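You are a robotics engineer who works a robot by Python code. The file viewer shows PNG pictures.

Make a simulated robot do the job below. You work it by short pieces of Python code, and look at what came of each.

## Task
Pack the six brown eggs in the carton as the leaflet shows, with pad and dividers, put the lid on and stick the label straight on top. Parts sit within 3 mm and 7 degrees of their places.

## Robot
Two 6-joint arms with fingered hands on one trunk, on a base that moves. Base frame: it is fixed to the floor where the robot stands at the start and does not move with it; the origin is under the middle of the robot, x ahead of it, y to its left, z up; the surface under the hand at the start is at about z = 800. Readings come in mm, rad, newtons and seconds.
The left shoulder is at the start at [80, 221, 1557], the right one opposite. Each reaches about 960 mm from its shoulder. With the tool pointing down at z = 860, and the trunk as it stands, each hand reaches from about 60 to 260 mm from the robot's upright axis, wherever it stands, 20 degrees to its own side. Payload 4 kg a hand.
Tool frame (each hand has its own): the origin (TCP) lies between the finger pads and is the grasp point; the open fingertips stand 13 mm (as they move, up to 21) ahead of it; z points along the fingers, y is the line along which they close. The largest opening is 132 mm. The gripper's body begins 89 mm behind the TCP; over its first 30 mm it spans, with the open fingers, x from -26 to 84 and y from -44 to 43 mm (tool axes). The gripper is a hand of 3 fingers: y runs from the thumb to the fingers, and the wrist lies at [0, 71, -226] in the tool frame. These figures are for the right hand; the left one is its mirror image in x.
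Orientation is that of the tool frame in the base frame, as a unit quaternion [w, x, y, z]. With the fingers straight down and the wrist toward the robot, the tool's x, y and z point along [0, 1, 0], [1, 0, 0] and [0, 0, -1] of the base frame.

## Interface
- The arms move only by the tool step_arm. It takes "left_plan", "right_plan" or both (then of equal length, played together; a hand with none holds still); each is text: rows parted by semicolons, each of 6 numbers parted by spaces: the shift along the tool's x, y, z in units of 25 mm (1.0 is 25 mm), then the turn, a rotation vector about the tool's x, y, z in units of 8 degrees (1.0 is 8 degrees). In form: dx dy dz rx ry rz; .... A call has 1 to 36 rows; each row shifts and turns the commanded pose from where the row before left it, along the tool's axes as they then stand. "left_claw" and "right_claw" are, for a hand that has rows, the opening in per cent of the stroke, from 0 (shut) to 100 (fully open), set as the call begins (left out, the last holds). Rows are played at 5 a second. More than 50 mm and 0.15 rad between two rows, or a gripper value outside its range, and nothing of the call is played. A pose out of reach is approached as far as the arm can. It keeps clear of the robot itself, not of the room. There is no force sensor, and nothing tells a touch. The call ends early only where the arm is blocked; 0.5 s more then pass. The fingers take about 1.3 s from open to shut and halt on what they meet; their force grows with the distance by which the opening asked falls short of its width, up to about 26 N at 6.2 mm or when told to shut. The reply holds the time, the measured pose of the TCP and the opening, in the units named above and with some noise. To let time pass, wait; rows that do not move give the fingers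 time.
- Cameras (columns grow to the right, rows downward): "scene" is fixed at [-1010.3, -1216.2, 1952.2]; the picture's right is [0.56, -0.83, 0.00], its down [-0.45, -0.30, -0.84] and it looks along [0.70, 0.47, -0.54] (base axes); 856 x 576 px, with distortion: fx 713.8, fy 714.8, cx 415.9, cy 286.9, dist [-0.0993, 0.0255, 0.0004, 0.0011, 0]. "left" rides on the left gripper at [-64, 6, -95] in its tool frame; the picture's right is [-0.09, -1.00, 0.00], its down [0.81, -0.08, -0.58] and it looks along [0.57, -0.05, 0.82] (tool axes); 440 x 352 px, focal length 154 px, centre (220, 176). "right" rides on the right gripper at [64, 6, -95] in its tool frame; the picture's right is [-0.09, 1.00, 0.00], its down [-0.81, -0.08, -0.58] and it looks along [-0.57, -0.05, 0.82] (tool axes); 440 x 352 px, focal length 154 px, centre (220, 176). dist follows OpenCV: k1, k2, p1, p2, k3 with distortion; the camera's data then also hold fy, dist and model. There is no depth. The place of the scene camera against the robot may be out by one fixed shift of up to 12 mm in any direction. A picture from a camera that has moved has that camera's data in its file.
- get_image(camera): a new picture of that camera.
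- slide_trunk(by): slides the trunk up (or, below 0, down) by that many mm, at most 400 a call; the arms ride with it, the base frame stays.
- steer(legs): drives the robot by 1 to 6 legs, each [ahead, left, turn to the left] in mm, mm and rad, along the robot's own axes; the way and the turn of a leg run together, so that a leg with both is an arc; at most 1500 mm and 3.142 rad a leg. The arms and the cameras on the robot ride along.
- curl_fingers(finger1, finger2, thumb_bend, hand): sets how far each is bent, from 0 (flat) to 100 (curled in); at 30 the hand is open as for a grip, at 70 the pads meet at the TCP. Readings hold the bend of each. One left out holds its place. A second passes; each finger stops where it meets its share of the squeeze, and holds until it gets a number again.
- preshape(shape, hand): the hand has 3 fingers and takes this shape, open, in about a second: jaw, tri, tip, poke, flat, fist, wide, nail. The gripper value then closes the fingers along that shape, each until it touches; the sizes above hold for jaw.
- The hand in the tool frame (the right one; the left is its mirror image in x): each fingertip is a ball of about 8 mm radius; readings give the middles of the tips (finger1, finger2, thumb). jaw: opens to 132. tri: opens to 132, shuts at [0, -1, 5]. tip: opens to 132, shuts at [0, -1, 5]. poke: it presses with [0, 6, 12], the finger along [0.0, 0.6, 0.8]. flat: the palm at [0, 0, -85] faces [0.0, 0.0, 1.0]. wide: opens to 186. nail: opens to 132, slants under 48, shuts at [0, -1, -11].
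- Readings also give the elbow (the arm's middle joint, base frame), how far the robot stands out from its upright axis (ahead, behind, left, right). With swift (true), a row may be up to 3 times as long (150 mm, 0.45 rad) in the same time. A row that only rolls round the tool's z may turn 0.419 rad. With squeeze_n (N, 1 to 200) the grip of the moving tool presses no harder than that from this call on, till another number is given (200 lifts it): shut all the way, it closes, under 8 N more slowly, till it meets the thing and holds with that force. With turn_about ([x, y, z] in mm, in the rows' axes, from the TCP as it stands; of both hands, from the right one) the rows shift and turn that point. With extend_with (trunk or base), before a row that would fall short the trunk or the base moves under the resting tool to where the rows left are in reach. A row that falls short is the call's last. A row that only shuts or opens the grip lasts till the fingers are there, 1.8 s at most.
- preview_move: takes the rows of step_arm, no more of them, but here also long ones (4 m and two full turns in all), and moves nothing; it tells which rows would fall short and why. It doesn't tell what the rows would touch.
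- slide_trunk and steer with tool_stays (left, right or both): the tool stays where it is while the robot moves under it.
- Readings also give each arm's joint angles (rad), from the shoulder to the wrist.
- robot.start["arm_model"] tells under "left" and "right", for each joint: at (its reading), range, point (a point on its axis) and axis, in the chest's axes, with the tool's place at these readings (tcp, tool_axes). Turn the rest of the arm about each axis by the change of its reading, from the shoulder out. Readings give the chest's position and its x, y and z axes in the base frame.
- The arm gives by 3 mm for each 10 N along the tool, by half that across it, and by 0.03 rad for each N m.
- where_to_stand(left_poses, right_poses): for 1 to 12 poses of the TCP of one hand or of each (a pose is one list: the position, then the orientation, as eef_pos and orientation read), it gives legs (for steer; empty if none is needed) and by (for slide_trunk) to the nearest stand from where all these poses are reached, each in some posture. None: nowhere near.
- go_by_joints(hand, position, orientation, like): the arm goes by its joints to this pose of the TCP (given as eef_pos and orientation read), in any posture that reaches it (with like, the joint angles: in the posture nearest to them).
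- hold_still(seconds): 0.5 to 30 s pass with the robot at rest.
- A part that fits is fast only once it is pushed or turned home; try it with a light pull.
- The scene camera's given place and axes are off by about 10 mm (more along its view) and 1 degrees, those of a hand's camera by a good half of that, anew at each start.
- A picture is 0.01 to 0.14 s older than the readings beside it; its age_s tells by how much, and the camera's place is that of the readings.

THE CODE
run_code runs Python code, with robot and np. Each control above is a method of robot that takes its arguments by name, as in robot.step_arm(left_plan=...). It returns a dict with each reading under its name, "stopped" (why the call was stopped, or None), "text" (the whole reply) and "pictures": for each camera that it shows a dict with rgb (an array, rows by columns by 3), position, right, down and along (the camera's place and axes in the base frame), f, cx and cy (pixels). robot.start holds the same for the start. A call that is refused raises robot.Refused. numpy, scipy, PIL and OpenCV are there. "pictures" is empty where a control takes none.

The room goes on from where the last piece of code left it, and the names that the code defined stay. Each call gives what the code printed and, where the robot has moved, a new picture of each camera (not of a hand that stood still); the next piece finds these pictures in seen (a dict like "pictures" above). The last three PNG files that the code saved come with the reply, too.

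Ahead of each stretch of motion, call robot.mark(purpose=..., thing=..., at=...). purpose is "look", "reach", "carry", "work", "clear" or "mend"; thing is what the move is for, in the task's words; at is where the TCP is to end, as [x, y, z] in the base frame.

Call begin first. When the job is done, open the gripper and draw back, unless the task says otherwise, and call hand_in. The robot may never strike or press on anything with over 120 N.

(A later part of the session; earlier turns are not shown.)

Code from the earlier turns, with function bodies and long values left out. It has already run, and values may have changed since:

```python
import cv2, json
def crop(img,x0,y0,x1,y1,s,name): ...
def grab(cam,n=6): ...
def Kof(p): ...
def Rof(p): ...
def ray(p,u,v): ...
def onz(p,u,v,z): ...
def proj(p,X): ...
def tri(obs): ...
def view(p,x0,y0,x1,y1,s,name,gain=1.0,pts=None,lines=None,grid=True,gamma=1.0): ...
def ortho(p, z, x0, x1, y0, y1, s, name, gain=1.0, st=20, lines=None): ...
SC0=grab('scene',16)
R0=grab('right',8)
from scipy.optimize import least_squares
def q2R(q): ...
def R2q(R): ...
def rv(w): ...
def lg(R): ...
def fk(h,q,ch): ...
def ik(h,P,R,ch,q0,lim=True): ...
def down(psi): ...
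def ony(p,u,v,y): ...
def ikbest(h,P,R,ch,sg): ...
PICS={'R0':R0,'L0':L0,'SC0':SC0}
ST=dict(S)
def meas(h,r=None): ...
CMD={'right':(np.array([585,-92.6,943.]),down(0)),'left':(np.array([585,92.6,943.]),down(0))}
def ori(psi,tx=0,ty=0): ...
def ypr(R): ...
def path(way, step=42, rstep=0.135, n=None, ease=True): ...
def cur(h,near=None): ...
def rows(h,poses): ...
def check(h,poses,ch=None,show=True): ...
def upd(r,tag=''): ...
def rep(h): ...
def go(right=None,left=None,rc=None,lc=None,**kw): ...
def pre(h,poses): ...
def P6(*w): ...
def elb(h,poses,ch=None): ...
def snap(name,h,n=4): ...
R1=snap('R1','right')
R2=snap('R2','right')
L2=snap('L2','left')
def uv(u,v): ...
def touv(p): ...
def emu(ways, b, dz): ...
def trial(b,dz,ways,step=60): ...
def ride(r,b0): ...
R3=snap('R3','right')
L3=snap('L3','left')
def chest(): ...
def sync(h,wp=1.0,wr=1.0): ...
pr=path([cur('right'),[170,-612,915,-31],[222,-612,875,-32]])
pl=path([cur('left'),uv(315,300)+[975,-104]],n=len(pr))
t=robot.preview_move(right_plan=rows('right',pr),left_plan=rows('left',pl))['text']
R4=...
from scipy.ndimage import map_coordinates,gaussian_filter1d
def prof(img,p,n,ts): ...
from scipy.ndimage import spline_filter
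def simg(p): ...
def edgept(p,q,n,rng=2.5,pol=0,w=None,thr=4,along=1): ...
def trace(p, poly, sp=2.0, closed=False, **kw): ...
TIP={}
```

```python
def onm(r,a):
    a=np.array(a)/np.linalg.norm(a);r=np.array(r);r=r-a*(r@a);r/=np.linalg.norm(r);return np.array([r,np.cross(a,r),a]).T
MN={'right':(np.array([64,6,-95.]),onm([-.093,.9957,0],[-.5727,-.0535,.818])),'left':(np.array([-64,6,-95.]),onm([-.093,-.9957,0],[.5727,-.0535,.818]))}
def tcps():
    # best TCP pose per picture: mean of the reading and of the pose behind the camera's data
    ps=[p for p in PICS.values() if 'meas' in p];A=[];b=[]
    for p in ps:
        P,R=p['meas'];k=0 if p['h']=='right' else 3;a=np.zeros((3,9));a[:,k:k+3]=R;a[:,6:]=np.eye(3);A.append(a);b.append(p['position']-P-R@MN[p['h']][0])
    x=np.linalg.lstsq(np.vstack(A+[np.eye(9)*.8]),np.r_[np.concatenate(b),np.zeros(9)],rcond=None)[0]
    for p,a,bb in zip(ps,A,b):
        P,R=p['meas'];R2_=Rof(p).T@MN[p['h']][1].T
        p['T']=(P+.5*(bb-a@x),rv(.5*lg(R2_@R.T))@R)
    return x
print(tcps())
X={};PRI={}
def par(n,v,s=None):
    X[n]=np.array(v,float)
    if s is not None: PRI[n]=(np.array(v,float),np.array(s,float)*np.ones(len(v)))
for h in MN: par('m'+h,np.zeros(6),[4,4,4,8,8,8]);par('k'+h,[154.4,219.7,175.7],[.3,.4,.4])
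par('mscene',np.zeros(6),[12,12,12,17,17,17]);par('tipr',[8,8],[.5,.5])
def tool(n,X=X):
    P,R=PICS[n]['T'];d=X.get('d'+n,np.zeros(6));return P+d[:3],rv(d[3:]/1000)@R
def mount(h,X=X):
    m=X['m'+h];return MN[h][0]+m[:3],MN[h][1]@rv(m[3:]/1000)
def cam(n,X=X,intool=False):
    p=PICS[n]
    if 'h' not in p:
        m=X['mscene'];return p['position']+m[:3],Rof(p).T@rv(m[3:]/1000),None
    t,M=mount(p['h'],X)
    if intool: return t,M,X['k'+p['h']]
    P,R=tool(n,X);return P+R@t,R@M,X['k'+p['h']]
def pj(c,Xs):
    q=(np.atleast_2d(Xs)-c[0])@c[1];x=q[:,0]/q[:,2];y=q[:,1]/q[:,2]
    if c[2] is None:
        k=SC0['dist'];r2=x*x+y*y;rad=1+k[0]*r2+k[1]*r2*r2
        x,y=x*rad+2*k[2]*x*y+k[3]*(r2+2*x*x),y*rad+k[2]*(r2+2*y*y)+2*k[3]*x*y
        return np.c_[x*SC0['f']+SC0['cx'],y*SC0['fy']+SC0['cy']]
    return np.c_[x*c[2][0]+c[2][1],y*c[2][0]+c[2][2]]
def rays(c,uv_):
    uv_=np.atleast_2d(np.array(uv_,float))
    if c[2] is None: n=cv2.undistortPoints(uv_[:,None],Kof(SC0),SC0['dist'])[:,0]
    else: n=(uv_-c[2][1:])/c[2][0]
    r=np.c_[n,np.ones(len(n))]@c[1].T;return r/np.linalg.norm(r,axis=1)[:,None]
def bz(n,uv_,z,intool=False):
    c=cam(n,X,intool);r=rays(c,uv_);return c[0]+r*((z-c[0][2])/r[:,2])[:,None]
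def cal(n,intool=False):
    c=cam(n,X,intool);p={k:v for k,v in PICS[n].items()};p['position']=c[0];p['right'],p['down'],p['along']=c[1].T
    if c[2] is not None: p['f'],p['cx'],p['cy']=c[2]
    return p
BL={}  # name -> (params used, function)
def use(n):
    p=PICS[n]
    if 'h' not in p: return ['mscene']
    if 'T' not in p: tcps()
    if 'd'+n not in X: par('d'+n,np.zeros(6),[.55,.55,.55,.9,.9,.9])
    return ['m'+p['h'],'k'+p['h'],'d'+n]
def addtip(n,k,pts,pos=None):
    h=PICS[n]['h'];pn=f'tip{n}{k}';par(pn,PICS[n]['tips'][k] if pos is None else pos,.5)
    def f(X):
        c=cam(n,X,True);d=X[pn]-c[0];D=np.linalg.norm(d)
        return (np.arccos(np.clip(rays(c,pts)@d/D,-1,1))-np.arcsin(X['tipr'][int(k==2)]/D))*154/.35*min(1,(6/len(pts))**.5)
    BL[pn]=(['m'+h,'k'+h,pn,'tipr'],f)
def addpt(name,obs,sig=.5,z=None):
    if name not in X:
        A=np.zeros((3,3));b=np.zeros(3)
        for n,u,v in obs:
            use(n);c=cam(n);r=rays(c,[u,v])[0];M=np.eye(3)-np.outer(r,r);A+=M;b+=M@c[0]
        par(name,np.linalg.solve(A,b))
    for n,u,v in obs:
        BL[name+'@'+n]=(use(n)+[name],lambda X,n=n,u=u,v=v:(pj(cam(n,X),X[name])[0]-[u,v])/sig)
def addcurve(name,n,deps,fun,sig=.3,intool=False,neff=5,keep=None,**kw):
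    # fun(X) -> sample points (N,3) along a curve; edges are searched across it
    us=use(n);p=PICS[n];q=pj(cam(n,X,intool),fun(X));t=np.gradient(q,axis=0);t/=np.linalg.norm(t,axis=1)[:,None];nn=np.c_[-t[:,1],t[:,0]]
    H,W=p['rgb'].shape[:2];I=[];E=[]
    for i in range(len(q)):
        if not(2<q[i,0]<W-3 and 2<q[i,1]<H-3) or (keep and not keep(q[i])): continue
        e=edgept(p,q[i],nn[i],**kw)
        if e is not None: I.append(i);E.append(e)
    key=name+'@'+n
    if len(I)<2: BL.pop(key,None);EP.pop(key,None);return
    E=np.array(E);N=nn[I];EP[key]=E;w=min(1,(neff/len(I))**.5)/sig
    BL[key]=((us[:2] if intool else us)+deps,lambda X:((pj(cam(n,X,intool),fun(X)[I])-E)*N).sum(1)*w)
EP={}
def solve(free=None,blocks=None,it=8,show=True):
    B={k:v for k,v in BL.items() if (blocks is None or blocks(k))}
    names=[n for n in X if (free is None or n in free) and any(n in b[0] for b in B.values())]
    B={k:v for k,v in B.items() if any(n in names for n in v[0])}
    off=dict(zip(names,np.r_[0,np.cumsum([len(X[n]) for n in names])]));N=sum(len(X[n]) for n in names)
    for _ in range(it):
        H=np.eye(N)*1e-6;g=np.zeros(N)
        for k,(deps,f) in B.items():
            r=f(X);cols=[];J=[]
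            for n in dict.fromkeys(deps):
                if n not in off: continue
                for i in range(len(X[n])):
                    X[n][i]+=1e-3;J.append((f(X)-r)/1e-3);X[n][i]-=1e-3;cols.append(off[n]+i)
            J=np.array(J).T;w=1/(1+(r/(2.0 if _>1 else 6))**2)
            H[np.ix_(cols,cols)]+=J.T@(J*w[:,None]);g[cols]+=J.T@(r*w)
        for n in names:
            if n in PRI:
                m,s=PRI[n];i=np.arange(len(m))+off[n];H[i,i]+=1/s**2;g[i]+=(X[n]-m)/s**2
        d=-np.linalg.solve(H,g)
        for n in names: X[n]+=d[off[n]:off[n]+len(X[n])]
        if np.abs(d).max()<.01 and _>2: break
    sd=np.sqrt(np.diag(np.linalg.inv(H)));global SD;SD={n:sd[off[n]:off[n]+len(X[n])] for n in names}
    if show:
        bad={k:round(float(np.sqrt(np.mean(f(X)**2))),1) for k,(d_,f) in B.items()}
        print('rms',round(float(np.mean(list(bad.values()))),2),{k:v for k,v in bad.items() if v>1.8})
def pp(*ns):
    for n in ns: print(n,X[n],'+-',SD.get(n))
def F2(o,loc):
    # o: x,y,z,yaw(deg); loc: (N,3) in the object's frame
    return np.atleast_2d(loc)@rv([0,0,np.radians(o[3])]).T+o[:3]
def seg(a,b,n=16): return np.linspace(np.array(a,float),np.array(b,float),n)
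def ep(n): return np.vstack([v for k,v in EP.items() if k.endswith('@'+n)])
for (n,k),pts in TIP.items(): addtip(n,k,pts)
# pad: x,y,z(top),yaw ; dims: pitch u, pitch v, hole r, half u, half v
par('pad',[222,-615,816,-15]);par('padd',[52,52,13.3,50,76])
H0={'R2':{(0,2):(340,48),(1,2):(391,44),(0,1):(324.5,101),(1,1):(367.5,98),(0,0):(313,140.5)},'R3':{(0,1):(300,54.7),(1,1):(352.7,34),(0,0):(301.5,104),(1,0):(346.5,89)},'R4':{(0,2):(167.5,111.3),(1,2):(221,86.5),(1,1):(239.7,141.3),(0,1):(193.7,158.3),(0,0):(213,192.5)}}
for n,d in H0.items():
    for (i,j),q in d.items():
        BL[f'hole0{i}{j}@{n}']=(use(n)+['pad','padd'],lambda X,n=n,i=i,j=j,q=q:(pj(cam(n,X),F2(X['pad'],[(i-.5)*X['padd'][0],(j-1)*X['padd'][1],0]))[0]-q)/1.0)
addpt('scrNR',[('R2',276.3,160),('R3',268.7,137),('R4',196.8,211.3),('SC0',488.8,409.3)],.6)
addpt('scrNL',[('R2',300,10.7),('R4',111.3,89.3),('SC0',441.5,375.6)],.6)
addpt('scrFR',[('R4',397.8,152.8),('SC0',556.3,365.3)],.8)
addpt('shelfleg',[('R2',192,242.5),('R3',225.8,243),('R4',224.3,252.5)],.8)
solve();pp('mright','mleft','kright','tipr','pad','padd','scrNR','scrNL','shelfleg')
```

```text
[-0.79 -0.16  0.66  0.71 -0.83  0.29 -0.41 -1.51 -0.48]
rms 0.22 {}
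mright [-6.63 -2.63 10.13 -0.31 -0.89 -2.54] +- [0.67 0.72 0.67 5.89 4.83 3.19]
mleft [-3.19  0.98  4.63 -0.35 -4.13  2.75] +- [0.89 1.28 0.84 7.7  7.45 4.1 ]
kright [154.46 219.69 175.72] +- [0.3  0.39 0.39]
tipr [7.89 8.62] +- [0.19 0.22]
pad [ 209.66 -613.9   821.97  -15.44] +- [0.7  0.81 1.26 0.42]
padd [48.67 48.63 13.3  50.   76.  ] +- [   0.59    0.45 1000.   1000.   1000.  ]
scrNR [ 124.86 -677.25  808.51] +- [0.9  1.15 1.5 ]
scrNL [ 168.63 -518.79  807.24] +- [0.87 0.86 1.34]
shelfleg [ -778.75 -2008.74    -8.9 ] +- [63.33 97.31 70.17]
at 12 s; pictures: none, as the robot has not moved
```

```python
def padedges(n,holes,keep=None,name='pad',intool=False,sides=(0,1,2,3),rng=2.0):
    c=cam(n,X,intool)
    for (i,j) in holes:
        ctr=F2(X[name],[(i-.5)*X['padd'][0],(j-1)*X['padd'][1],0])[0];a0=np.arctan2(*(c[0]-ctr)[1::-1])-np.radians(X[name][3])
        an=a0+np.linspace(-1.75,1.75,22)
        addcurve(f'{name}hole{i}{j}',n,[name,'padd'],lambda X,i=i,j=j,an=an:F2(X[name],np.c_[(i-.5)*X['padd'][0]+X['padd'][2]*np.cos(an),(j-1)*X['padd'][1]+X['padd'][2]*np.sin(an),0*an]),rng=rng,along=0,keep=keep,intool=intool)
    for s in sides:
        sx,sy=[(1,0),(-1,0),(0,1),(0,-1)][s]
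        def f(X,sx=sx,sy=sy):
            a,b=X['padd'][3:5];return F2(X[name],seg([sx*a-.92*a*abs(sy),sy*b-.92*b*abs(sx),0],[sx*a+.92*a*abs(sy),sy*b+.92*b*abs(sx),0],24))
        addcurve(f'{name}side{s}',n,[name,'padd'],f,rng=rng,keep=keep,intool=intool,sig=.4,thr=2.5)
X['padd'][2:]=[12.3,47.5,72]
k2=lambda q:not(q[0]>320 and q[1]>126);k4=lambda q:not((q[0]>246 and q[1]>135)or(q[0]<199 and 157<q[1]<200))
for it in range(2):
    padedges('R2',H0['R2'],k2,rng=3-it*1.5);padedges('R3',H0['R3'],k2,rng=3-it*1.5);padedges('R4',H0['R4'],k4,rng=3-it*1.5)
    for k in [k for k in BL if k.startswith('hole0')]: del BL[k]
    solve();pp('mright','pad','padd')
view(R4,110,20,290,220,5,'a.png',1.3,pts=ep('R4'));view(R2,270,0,440,170,6,'b.png',1.3,pts=ep('R2'))
print(bz('R0',[(237.3,136.6),(312.5,137.6)],835),bz('R1',[(260.3,106.2),(292.6,100.8)],835))
addpt('cFR',[('R0',312.5,137.6),('R1',292.8,101)],1);addpt('cNR',[('R0',237.3,136.6),('R1',260.3,106.2)],1)
addpt('cFL',[('L0',95.8,53.3),('L1',152,73),('R1',312,7),('SC0',391,225)],1);addpt('cNL',[('L0',193,75),('L1',187,75.5),('SC0',372,236.5)],1)
solve();pp('mright','mleft','mscene','cFR','cNR','cFL','cNL')
```

```text
rms 0.46 {'padside2@R4': 6.4, 'padside3@R4': 2.0}
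mright [-7.9  -2.22  9.26 13.4  -5.94 -1.88] +- [0.46 0.52 0.58 2.74 2.88 2.73]
pad [ 209.51 -613.4   822.38  -15.64] +- [0.53 0.61 0.94 0.2 ]
padd [48.5  48.51 11.75 46.47 70.78] +- [0.22 0.21 0.06 0.2  0.3 ]
rms 0.32 {'padside3@R4': 2.0}
mright [-7.85 -2.15  9.31 12.66 -6.33 -2.13] +- [0.46 0.52 0.58 2.71 2.88 2.73]
pad [ 209.46 -613.42  822.36  -15.63] +- [0.53 0.61 0.94 0.2 ]
padd [48.46 48.52 11.75 46.46 70.81] +- [0.22 0.21 0.06 0.2  0.3 ]
[[ 603.04 -109.21  835.  ]
 [ 699.87 -119.46  835.  ]] [[ 596.16 -108.61  835.  ]
 [ 692.96 -115.46  835.  ]]
rms 0.34 {'padside3@R4': 2.0}
mright [-7.72 -2.2   9.38 11.75 -5.85 -1.24] +- [0.46 0.51 0.57 2.56 2.83 2.62]
mleft [-3.4   1.67  4.94 -3.61 -0.27  2.94] +- [0.75 1.13 0.74 5.81 6.55 3.84]
mscene [ 2.   -9.1  -0.67 -4.26  1.54  3.08] +- [ 8.61  7.55 11.01  4.55  4.46  6.26]
cFR [ 701.56 -120.13  831.77] +- [3.01 2.02 3.92]
cNR [ 603.6  -111.39  828.84] +- [1.6  1.55 3.05]
cFL [721.27  25.08 827.76] +- [2.52 1.22 2.81]
cNL [621.98  35.5  826.3 ] +- [1.53 1.27 3.01]
at 12 s; pictures: a.png, b.png
```

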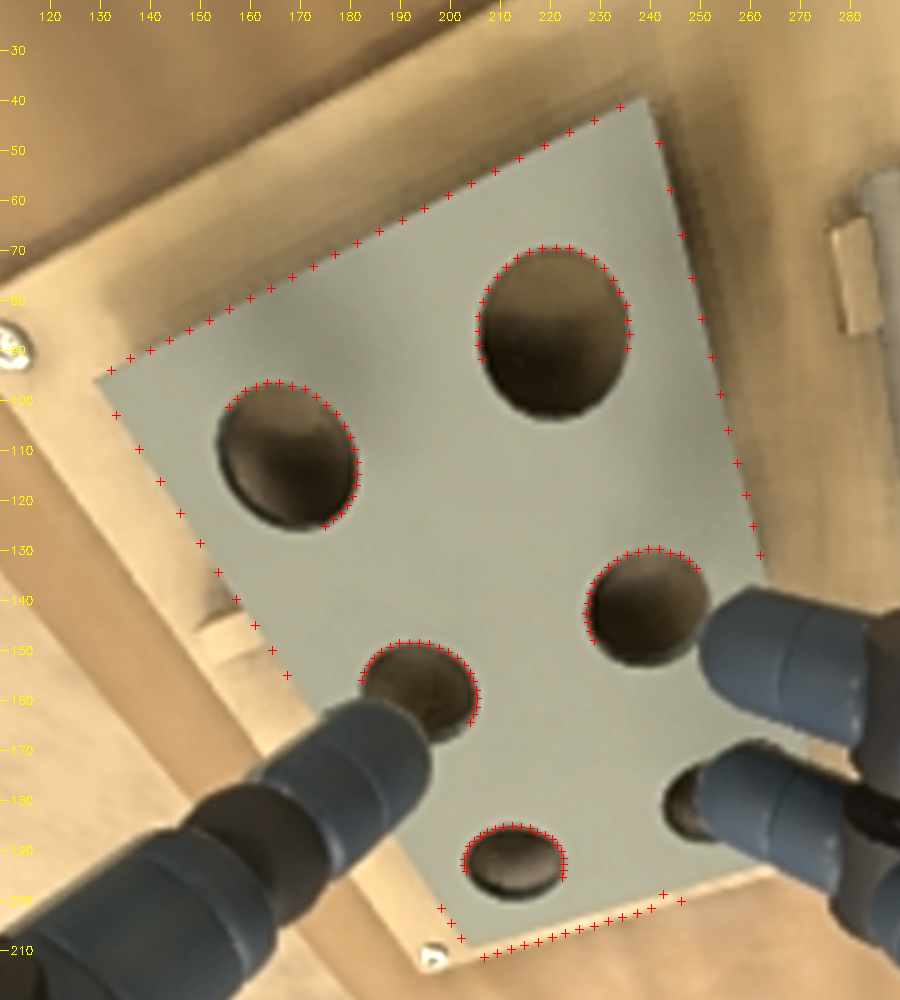

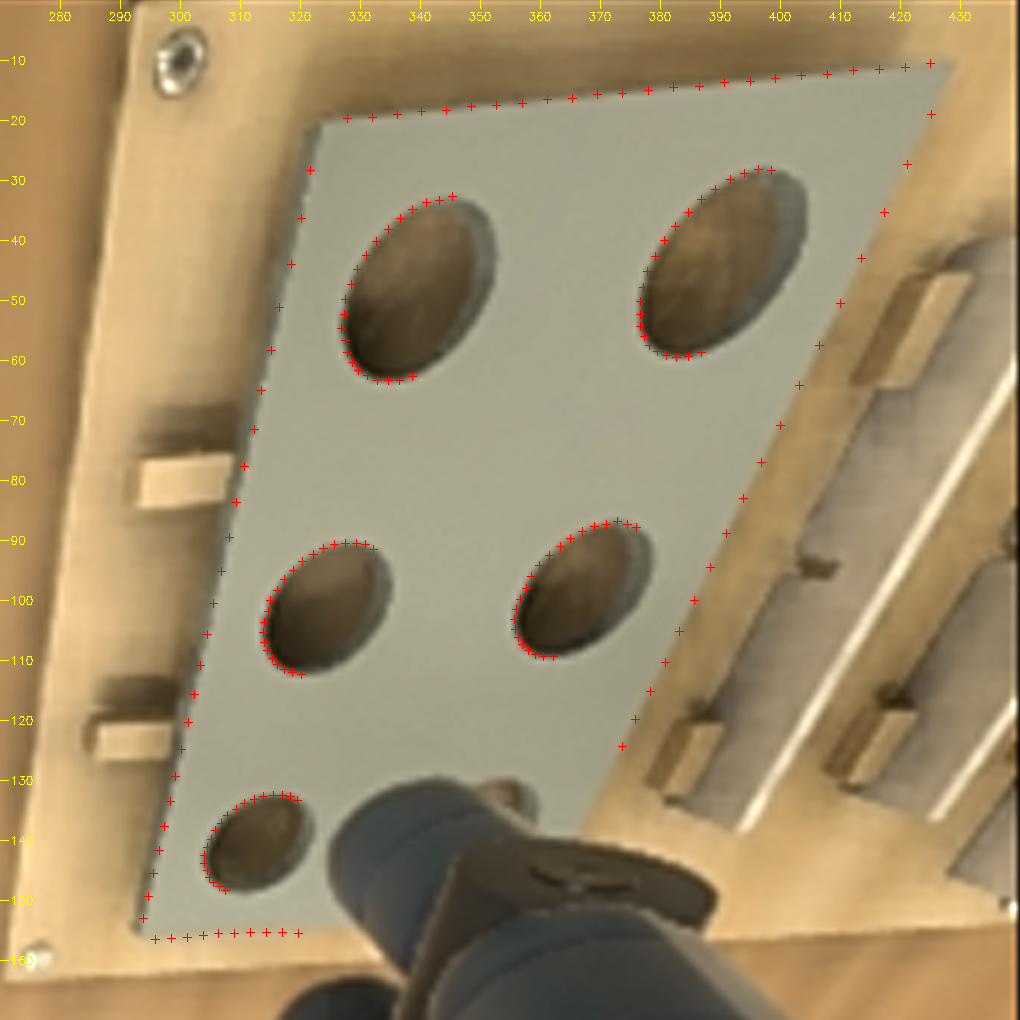

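```python
BL.pop('padside3@R4',None)
par('car',[661.5,-42.5,828.5,-7]);par('card',[49.8,74,2.6])  # outer half u, outer half v, wall
def rimseg(X,s,inner,t0=-.9,t1=.9,name='car',n=20):
    a,b,w=X['card'];a-=w*inner;b-=w*inner
    sx,sy=[(1,0),(-1,0),(0,1),(0,-1)][s]  # far, near, left, right
    return F2(X[name],seg([sx*a+t0*a*abs(sy),sy*b+t0*b*abs(sx),0],[sx*a+t1*a*abs(sy),sy*b+t1*b*abs(sx),0],n))
def rimedges(n,lst,name='car',rng=2,keep=None,sig=.35):
    for s,inner in lst:
        c=cam(n);q=pj(c,rimseg(X,s,inner,name=name));q2=pj(c,rimseg(X,s,1-inner,name=name));t=q[11]-q[9];pol=np.sign(np.array([-t[1],t[0]])@(q2[10]-q[10]))
        addcurve(f'{name}rim{s}{inner}',n,[name,'card'],lambda X,s=s,inner=inner:rimseg(X,s,inner,name=name),rng=rng,pol=pol,keep=keep,thr=2.5,sig=sig)
def rimlines(n,name='car'): return [pj(cam(n),rimseg(X,s,i,-1,1,name,2)) for s in range(4) for i in(0,1)]
for it in range(3):
    g=3-it*.7
    rimedges('R0',[(0,0),(0,1),(1,1),(3,0),(3,1)],rng=g);rimedges('L0',[(0,0),(0,1),(1,1),(2,0),(2,1)],rng=g)
    rimedges('R1',[(0,1),(1,1),(2,1),(3,1)],rng=g);rimedges('L1',[(0,1),(1,1),(2,1)],rng=g,sig=.5)
    for k in [k for k in BL if k[:3] in('cFR','cNR','cFL','cNL')]: del BL[k]
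    solve();pp('mright','mleft','car','card','pad')
view(R0,225,0,370,150,6,'a.png',1.9,pts=ep('R0'),lines=rimlines('R0'));view(R1,235,0,325,115,8,'b.png',1.9,pts=ep('R1'),lines=rimlines('R1'))
c=cam('R4',X,True)
for q in((299,148),(372,184)):
    r_=rays(c,q)[0];print(c[0]+r_*(21.5-c[0][0])/r_[0])
print(X['tipR40'],X['tipR41'],X['tipR42'])
```

```text
rms 0.34 {'carrim11@L0': 4.1}
mright [-7.3  -2.12  9.98  6.11 -4.75  1.64] +- [0.44 0.44 0.53 2.28 2.51 2.13]
mleft [-3.29  0.51  4.65 -2.24 -6.13  5.24] +- [0.62 0.74 0.61 3.81 4.2  2.54]
car [662.16 -43.83 829.35  -6.18] +- [0.69 0.6  0.98 0.18]
card [50.26 74.24  3.15] +- [0.27 0.33 0.12]
pad [ 209.54 -614.53  821.88  -15.71] +- [0.5  0.53 0.91 0.16]
rms 0.28 {}
mright [-7.3  -2.22 10.    6.22 -4.21  1.8 ] +- [0.44 0.44 0.53 2.28 2.51 2.13]
mleft [-3.27  0.63  4.73 -2.48 -5.7   4.93] +- [0.62 0.75 0.61 3.83 4.23 2.54]
car [662.16 -43.76 829.45  -6.2 ] +- [0.69 0.6  0.98 0.18]
card [50.23 74.32  3.18] +- [0.27 0.33 0.12]
pad [ 209.59 -614.54  821.93  -15.69] +- [0.5  0.53 0.91 0.16]
rms 0.27 {}
mright [-7.29 -2.21 10.    6.17 -4.27  1.83] +- [0.44 0.44 0.53 2.28 2.51 2.13]
mleft [-3.24  0.68  4.72 -2.22 -5.36  4.84] +- [0.62 0.75 0.61 3.86 4.24 2.54]
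car [662.18 -43.78 829.41  -6.19] +- [0.69 0.6  0.98 0.18]
card [50.23 74.32  3.19] +- [0.27 0.33 0.12]
pad [ 209.58 -614.55  821.93  -15.7 ] +- [0.5  0.53 0.91 0.16]
[ 21.5   38.88 -15.75]
[ 21.5   49.66 -45.46]
[11.77 26.59  5.06] [-11.76  26.28   5.55] [  0.02 -26.95   4.33]
at 12 s; pictures: a.png, b.png
```

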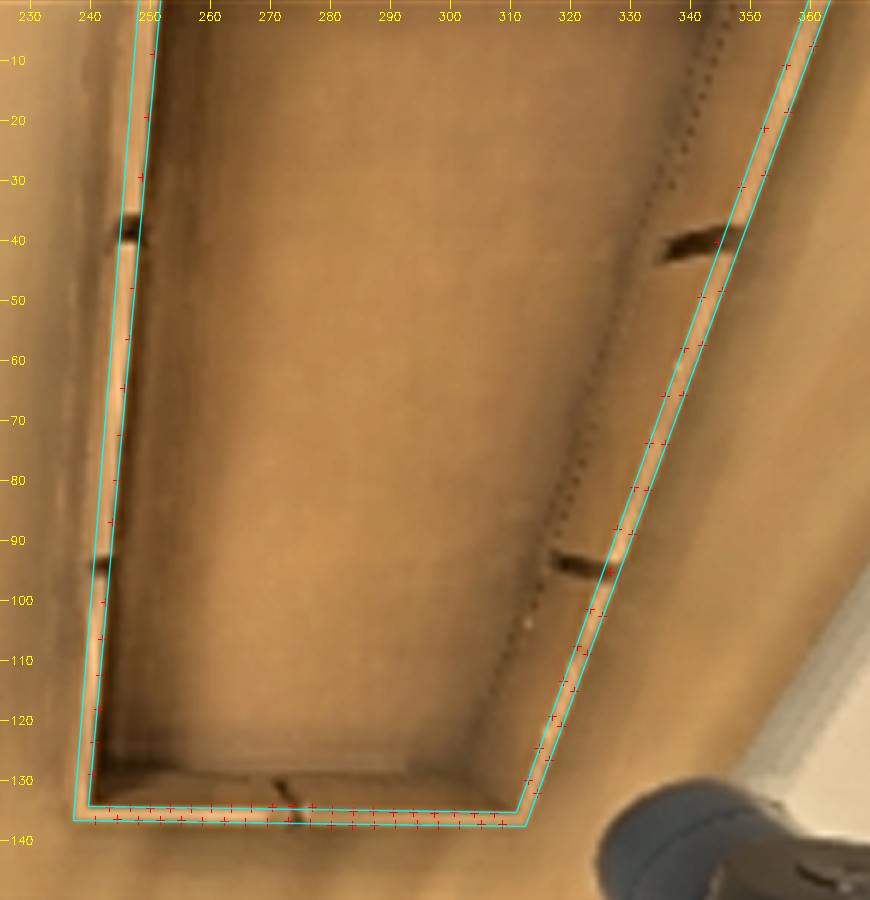

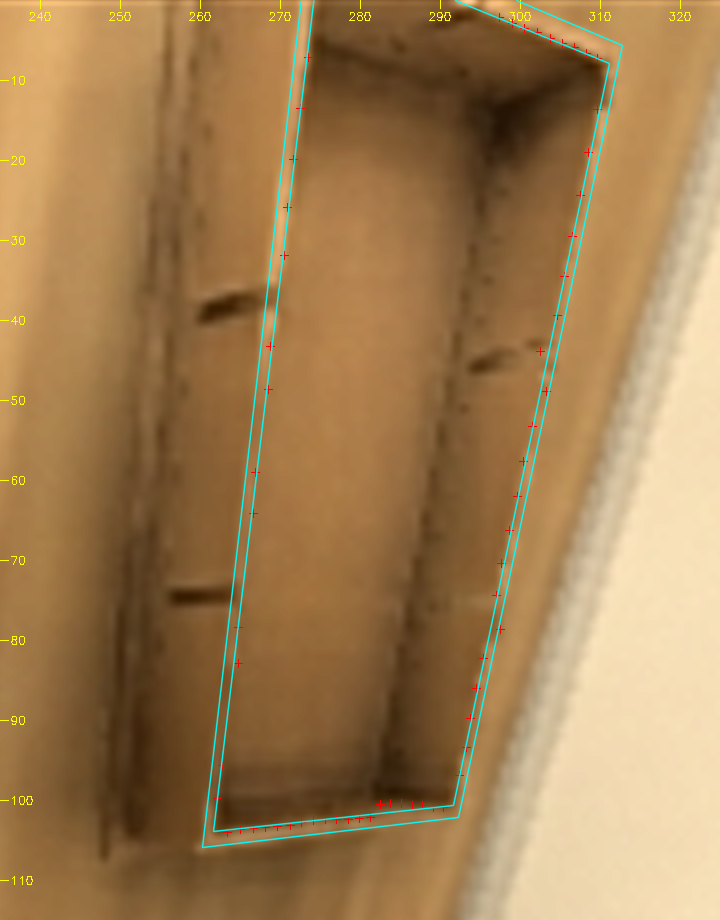

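```python
robot.mark(purpose='reach',thing='pad',at=[210,-614,826])
r=robot.curl_fingers(finger1=62,finger2=100,thumb_bend=62,hand='right');upd(r);rep('right');print(ST['right_fingertips'],ST['right_shape'])
R5=snap('R5','right');SC5=grab('scene',6)
view(R5,0,0,440,352,3,'a.png',1.4);view(SC5,430,280,560,410,8,'b.png',1.6)
```

```text
right t 13.1 meas [ 219.6 -609.8  874.8] [-32.1   -0.21   0.15] | meas-cmd [-2.4  2.2 -0.2] [ 0.01 -0.26 -0.1 ] | w 30.3 bend [62.0, 88.0, 61.0] q [1.089, 0.051, 0.0, 1.388, -0.503, -1.927, -0.845] chest [169.5, -32.5, 1556.4] stopped None
[[11.9, 21.2, 4.8], [-12.2, -20.2, -21.0], [0.2, -22.1, 4.2]] fingers
at 13 s; pictures: scene, right, a.png, b.png
```

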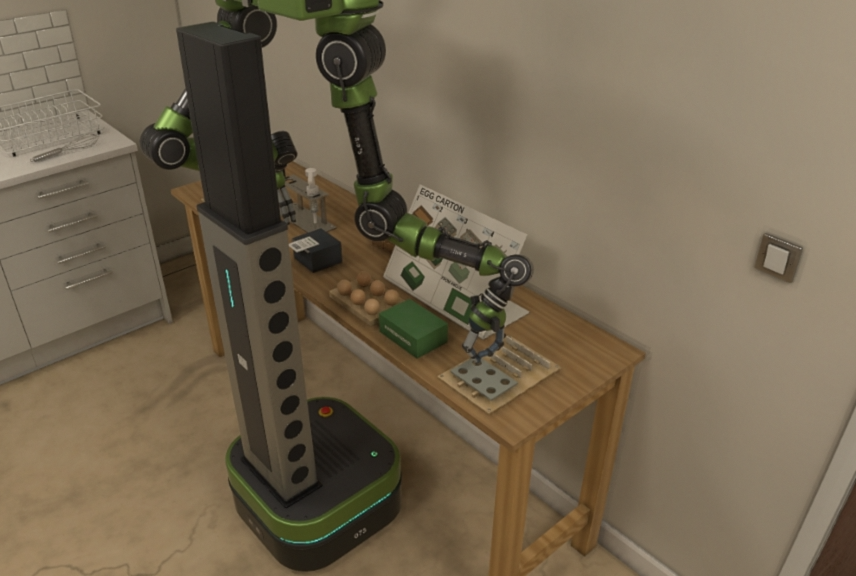

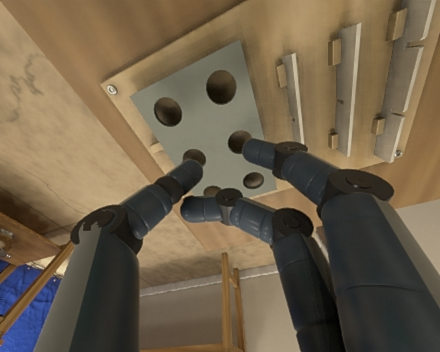

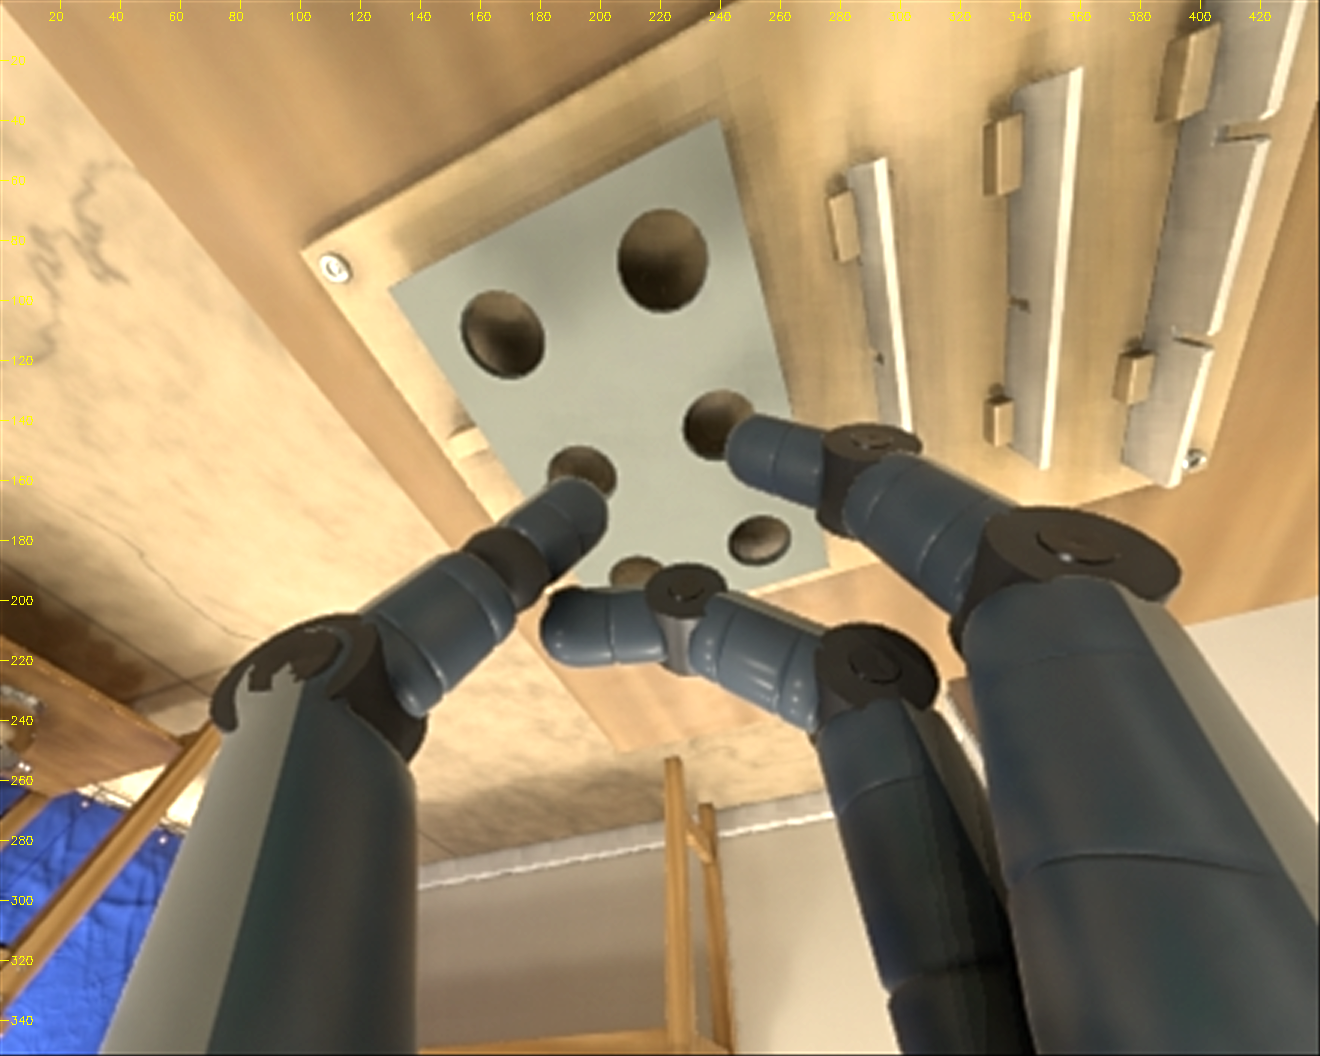

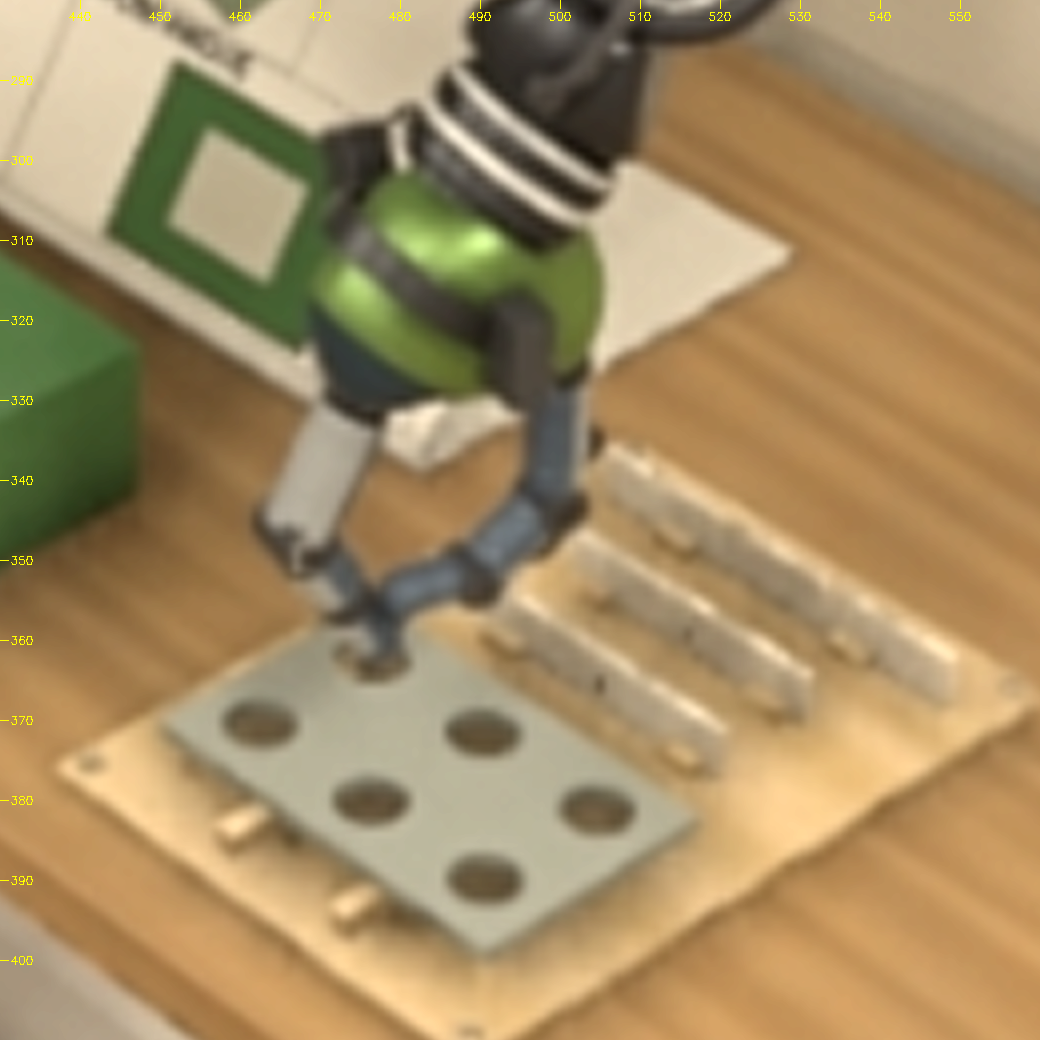

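```python
def setcmd(n): 
    P,R=tool(n);CMD[PICS[n]['h']]=(P.copy(),R.copy())
setcmd('R4');print(cur('right'))
def padgrip(dz):
    R=down(X['pad'][3]-16.6);P=X['pad'][:3]+[0,0,-1.5+dz]-R@[6,0.1,4.6];return list(P)+[X['pad'][3]-16.6,0,0]
print(padgrip(0))
a=padgrip(14)
r=go(path([cur('right'),a],step=18))
R6=snap('R6','right');use('R6')
padedges('R6',[(0,2),(1,2)],lambda q:q[1]<140,rng=4,sides=(0,1,2));solve();padedges('R6',[(0,2),(1,2)],lambda q:q[1]<140,rng=1.5,sides=(0,1,2));solve();pp('pad','dR6','mright')
P,R=tool('R6');tp=P+R6['tips']@R.T;print('tips in pad frame',(tp-X['pad'][:3])@rv([0,0,np.radians(X['pad'][3])]),ypr(R))
view(R6,80,0,330,230,5,'a.png',1.3,pts=ep('R6'))
```

```text
[np.float64(219.50546294148555), np.float64(-610.2506247786508), np.float64(875.2390289961085), np.float64(-32.06387884972367), np.float64(-0.27035005232087256), np.float64(0.16914720342614087)]
[np.float64(206.29343719723278), np.float64(-619.5655939134255), np.float64(825.0280110274371), np.float64(-32.296603113753584), 0, 0]
right t 14.5 meas [ 205.3 -620.   838.1] [-32.1    0.21  -0.15] | meas-cmd [-0.99 -0.43 -0.93] [-0.01  0.26  0.19] | w 30.2 bend [62.0, 100.0, 61.0] q [1.124, 0.103, 0.0, 1.213, -0.508, -1.803, -0.813] chest [169.4, -32.4, 1556.4] stopped None
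rms 0.3 {}
rms 0.28 {}
pad [ 209.42 -614.33  821.9   -15.68] +- [0.42 0.46 0.75 0.15]
dR6 [ 0.32 -0.32  0.24  0.06  0.01 -0.15] +- [0.37 0.33 0.39 0.89 0.89 0.83]
mright [-7.3  -2.09  9.97  6.2  -4.98  1.12] +- [0.43 0.42 0.53 2.21 2.29 2.03]
tips in pad frame [[ 21.64  -1.25  12.06]
 [-26.74 -11.89  61.2 ]
 [-23.2   -0.25  12.77]] [-32.07   0.11  -0.15]
at 14 s; pictures: scene, right, a.png
```

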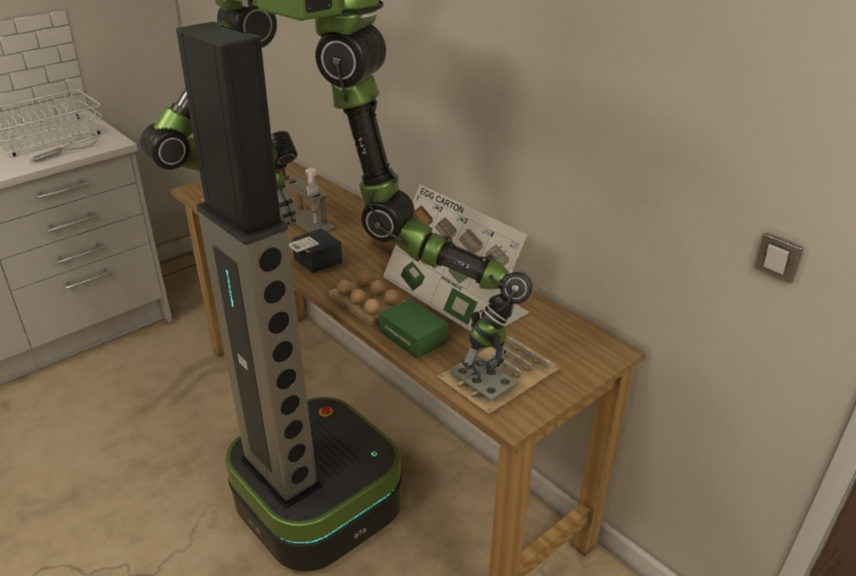

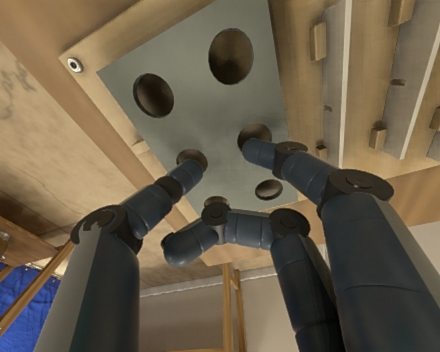

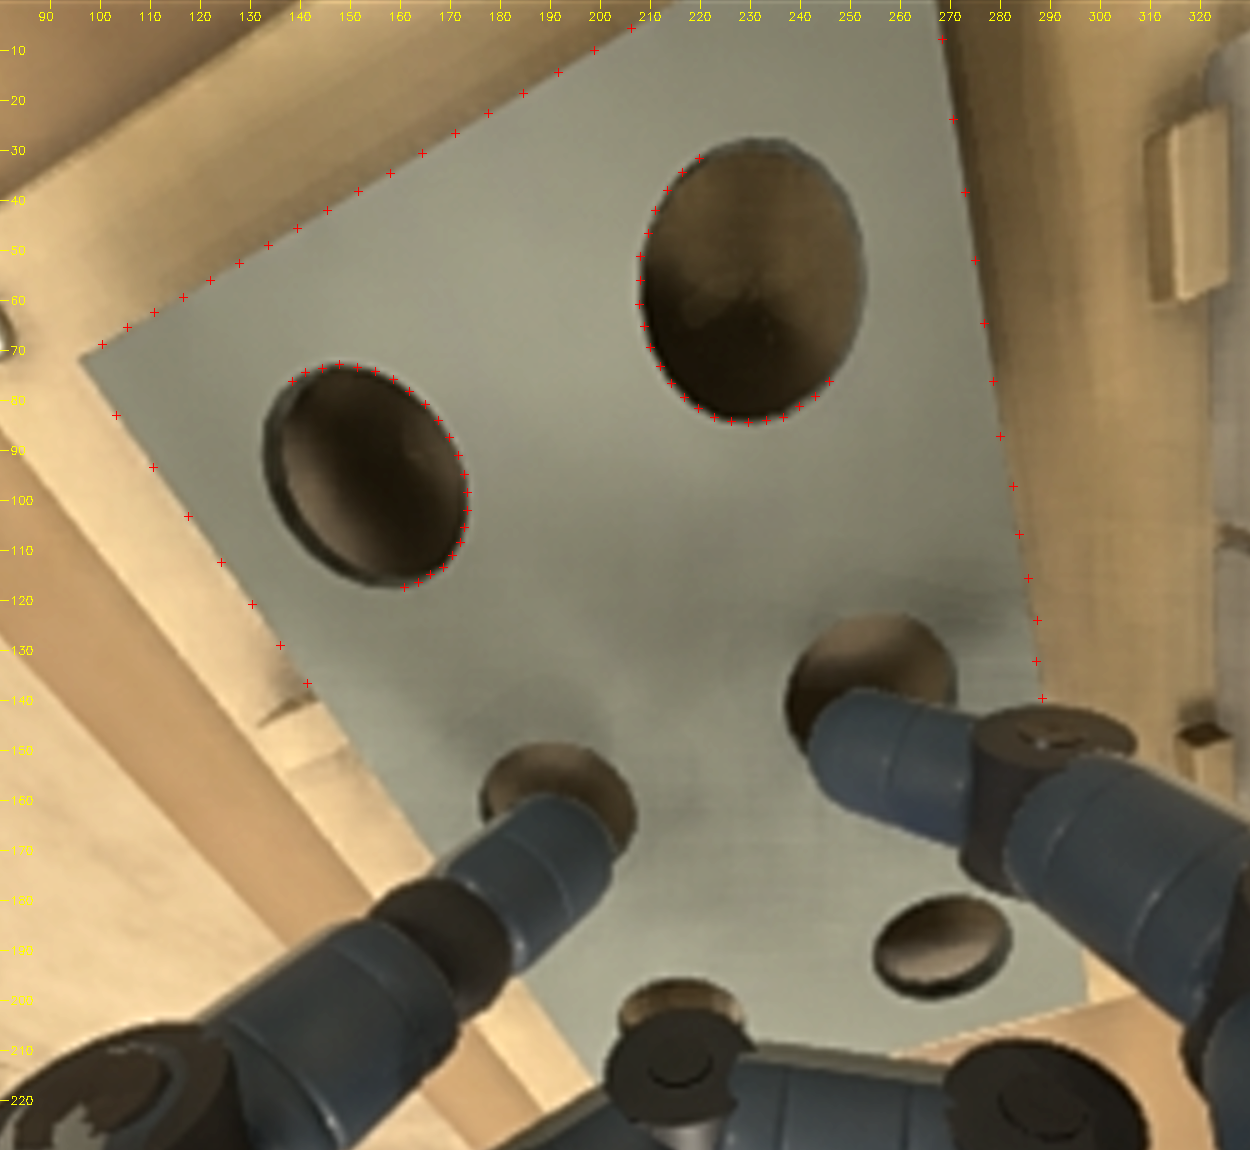

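```python
setcmd('R6');a=padgrip(0)
r=go(path([cur('right'),a],step=8),squeeze_n=14)
r=robot.curl_fingers(finger1=68,thumb_bend=68,hand='right');upd(r);rep('right');print(ST['right_fingertips'])
R7=snap('R7','right');use('R7')
view(R7,60,0,330,230,5,'a.png',1.3)
```

```text
right t 15.5 meas [ 206.2 -619.2  825. ] [-32.51   0.06  -0.1 ] | meas-cmd [0.07 0.14 0.  ] [-0.06  0.1  -0.24] | w 30.2 bend [62.0, 100.0, 61.0] q [1.122, 0.122, 0.0, 1.147, -0.497, -1.766, -0.78] chest [169.5, -32.7, 1556.4] stopped None
right t 16.6 meas [ 204.9 -619.   825.9] [-32.51  -0.1   -0.06] | meas-cmd [-1.23  0.34  0.9 ] [-0.1  -0.06 -0.24] | w 21.3 bend [60.0, 100.0, 69.0] q [1.126, 0.12, 0.0, 1.15, -0.497, -1.766, -0.784] chest [169.3, -32.3, 1556.5] stopped None
[[11.4, 23.2, 8.8], [-12.1, -22.3, -44.2], [0.5, -12.1, 5.5]]
at 17 s; pictures: scene, right, a.png
```

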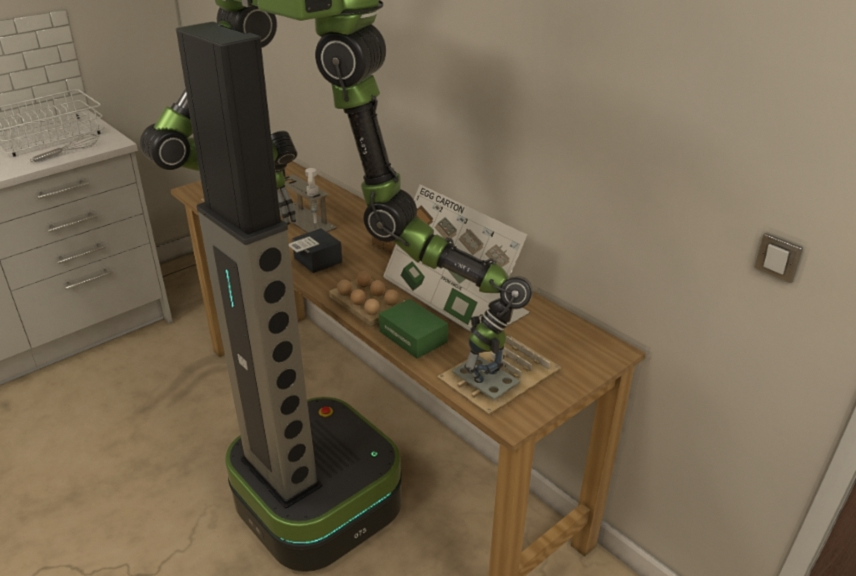

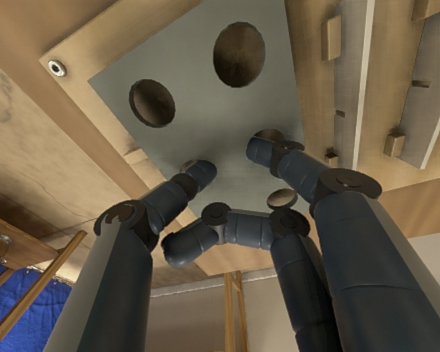

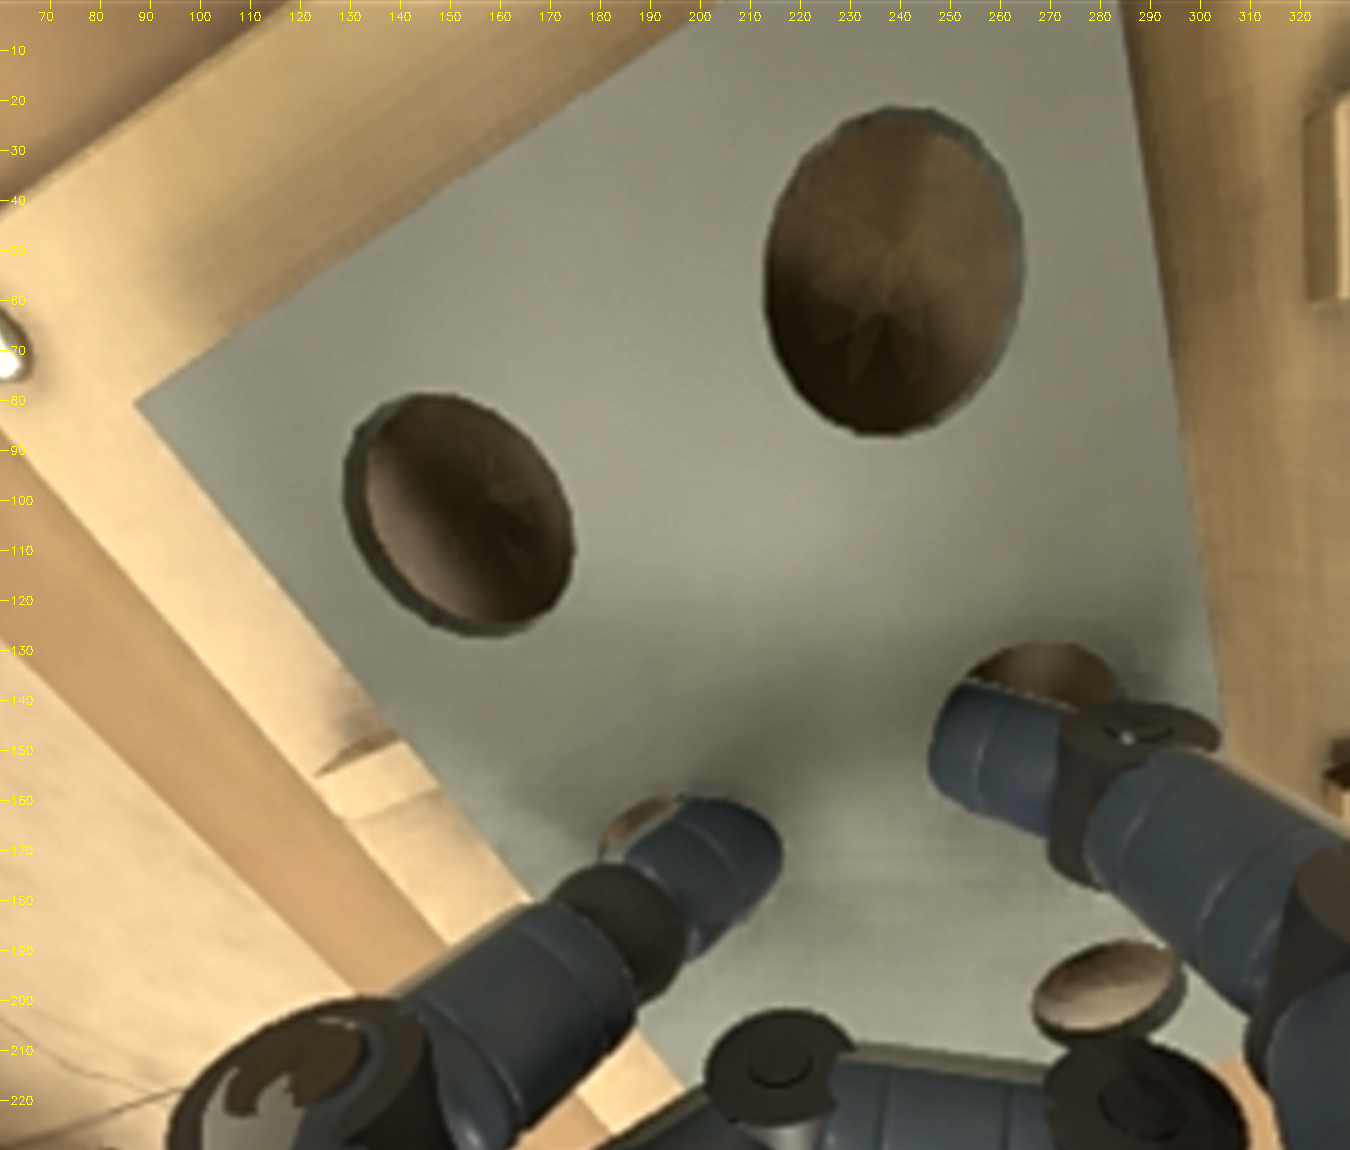

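```python
def F6(o,loc): return np.atleast_2d(loc)@(rv([0,0,np.radians(o[3])])@rv([np.radians(o[4]),np.radians(o[5]),0])).T+o[:3]
def padlines(n,o,F=F2):
    c=cam(n);pu,pv,r_,a,b=X['padd'];an=np.linspace(0,6.284,40)
    L=[pj(c,F(o,np.c_[(i-.5)*pu+r_*np.cos(an),(j-1)*pv+r_*np.sin(an),0*an])) for i in(0,1) for j in range(3)]
    return L+[pj(c,F(o,[[a,b,0],[a,-b,0],[-a,-b,0],[-a,b,0],[a,b,0]]))]
view(R7,60,0,330,230,5,'a.png',1.3,lines=padlines('R7',X['pad']))
SC7=grab('scene',8);view(SC7,440,330,540,410,12,'b.png',1.6)
c=cam('R7')
def fitpad6(n,o0,holes,sides):
    c=cam(n);pu,pv,r_,a,b=X['padd'];p=PICS[n]
    def res(o):
        R=rv([0,0,np.radians(o[3])])@rv([np.radians(o[4]),np.radians(o[5]),0]);out=[]
        def loc(q):
            d=rays(c,q)@R;o_=(c[0]-o[:3])@R;return o_+d*(-o_[2]/d[:,2])[:,None]
        for (i,j),q in holes.items(): out.append(np.linalg.norm(loc(q)[:,:2]-[(i-.5)*pu,(j-1)*pv],axis=1)-r_)
        for s,q in sides.items():
            l=loc(q);out.append([l[:,0]-a,l[:,0]+a,l[:,1]-b,l[:,1]+b][s])
        return np.concatenate(out)
    s=least_squares(res,o0,loss='soft_l1',f_scale=.2);return s.x,np.std(s.fun)
el=lambda cx,cy,a,b,th,t0=0,t1=360:[np.array([cx,cy])+rv([0,0,np.radians(th)])[:2,:2]@[a*np.cos(t),b*np.sin(t)] for t in np.radians(np.linspace(t0,t1,40))]
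hs={(1,2):trace(R7,el(238.7,54,25.5,33.3,10),2,rng=2,along=0),(0,2):trace(R7,el(151.8,103,20.5,26,-40),2,rng=2,along=0),(1,0):trace(R7,el(282,198,16,9.5,-18,120,330),2,rng=2,along=0)}
sd={2:trace(R7,[(90,79),(200,2)],3,rng=2,thr=2),1:trace(R7,[(89,83),(165,178)],3),0:trace(R7,[(285,3),(304,140)],3,thr=2)}
print(fitpad6('R7',np.r_[X['pad'],0,0],hs,sd),X['pad'])
P,R=tool('R7');print((P+R7['tips']@R.T-X['pad'][:3])@rv([0,0,np.radians(X['pad'][3])]))
```

```text
(array([ 213.12, -616.5 ,  822.37,  -13.78,    0.26,    0.17]), np.float64(0.40049614574524955)) [ 209.42 -614.33  821.9   -15.68]
[[ 22.86  -1.29  -4.77]
 [-27.53 -10.53  48.21]
 [-14.09  -1.5   -1.49]]
at 17 s; pictures: a.png, b.png
```

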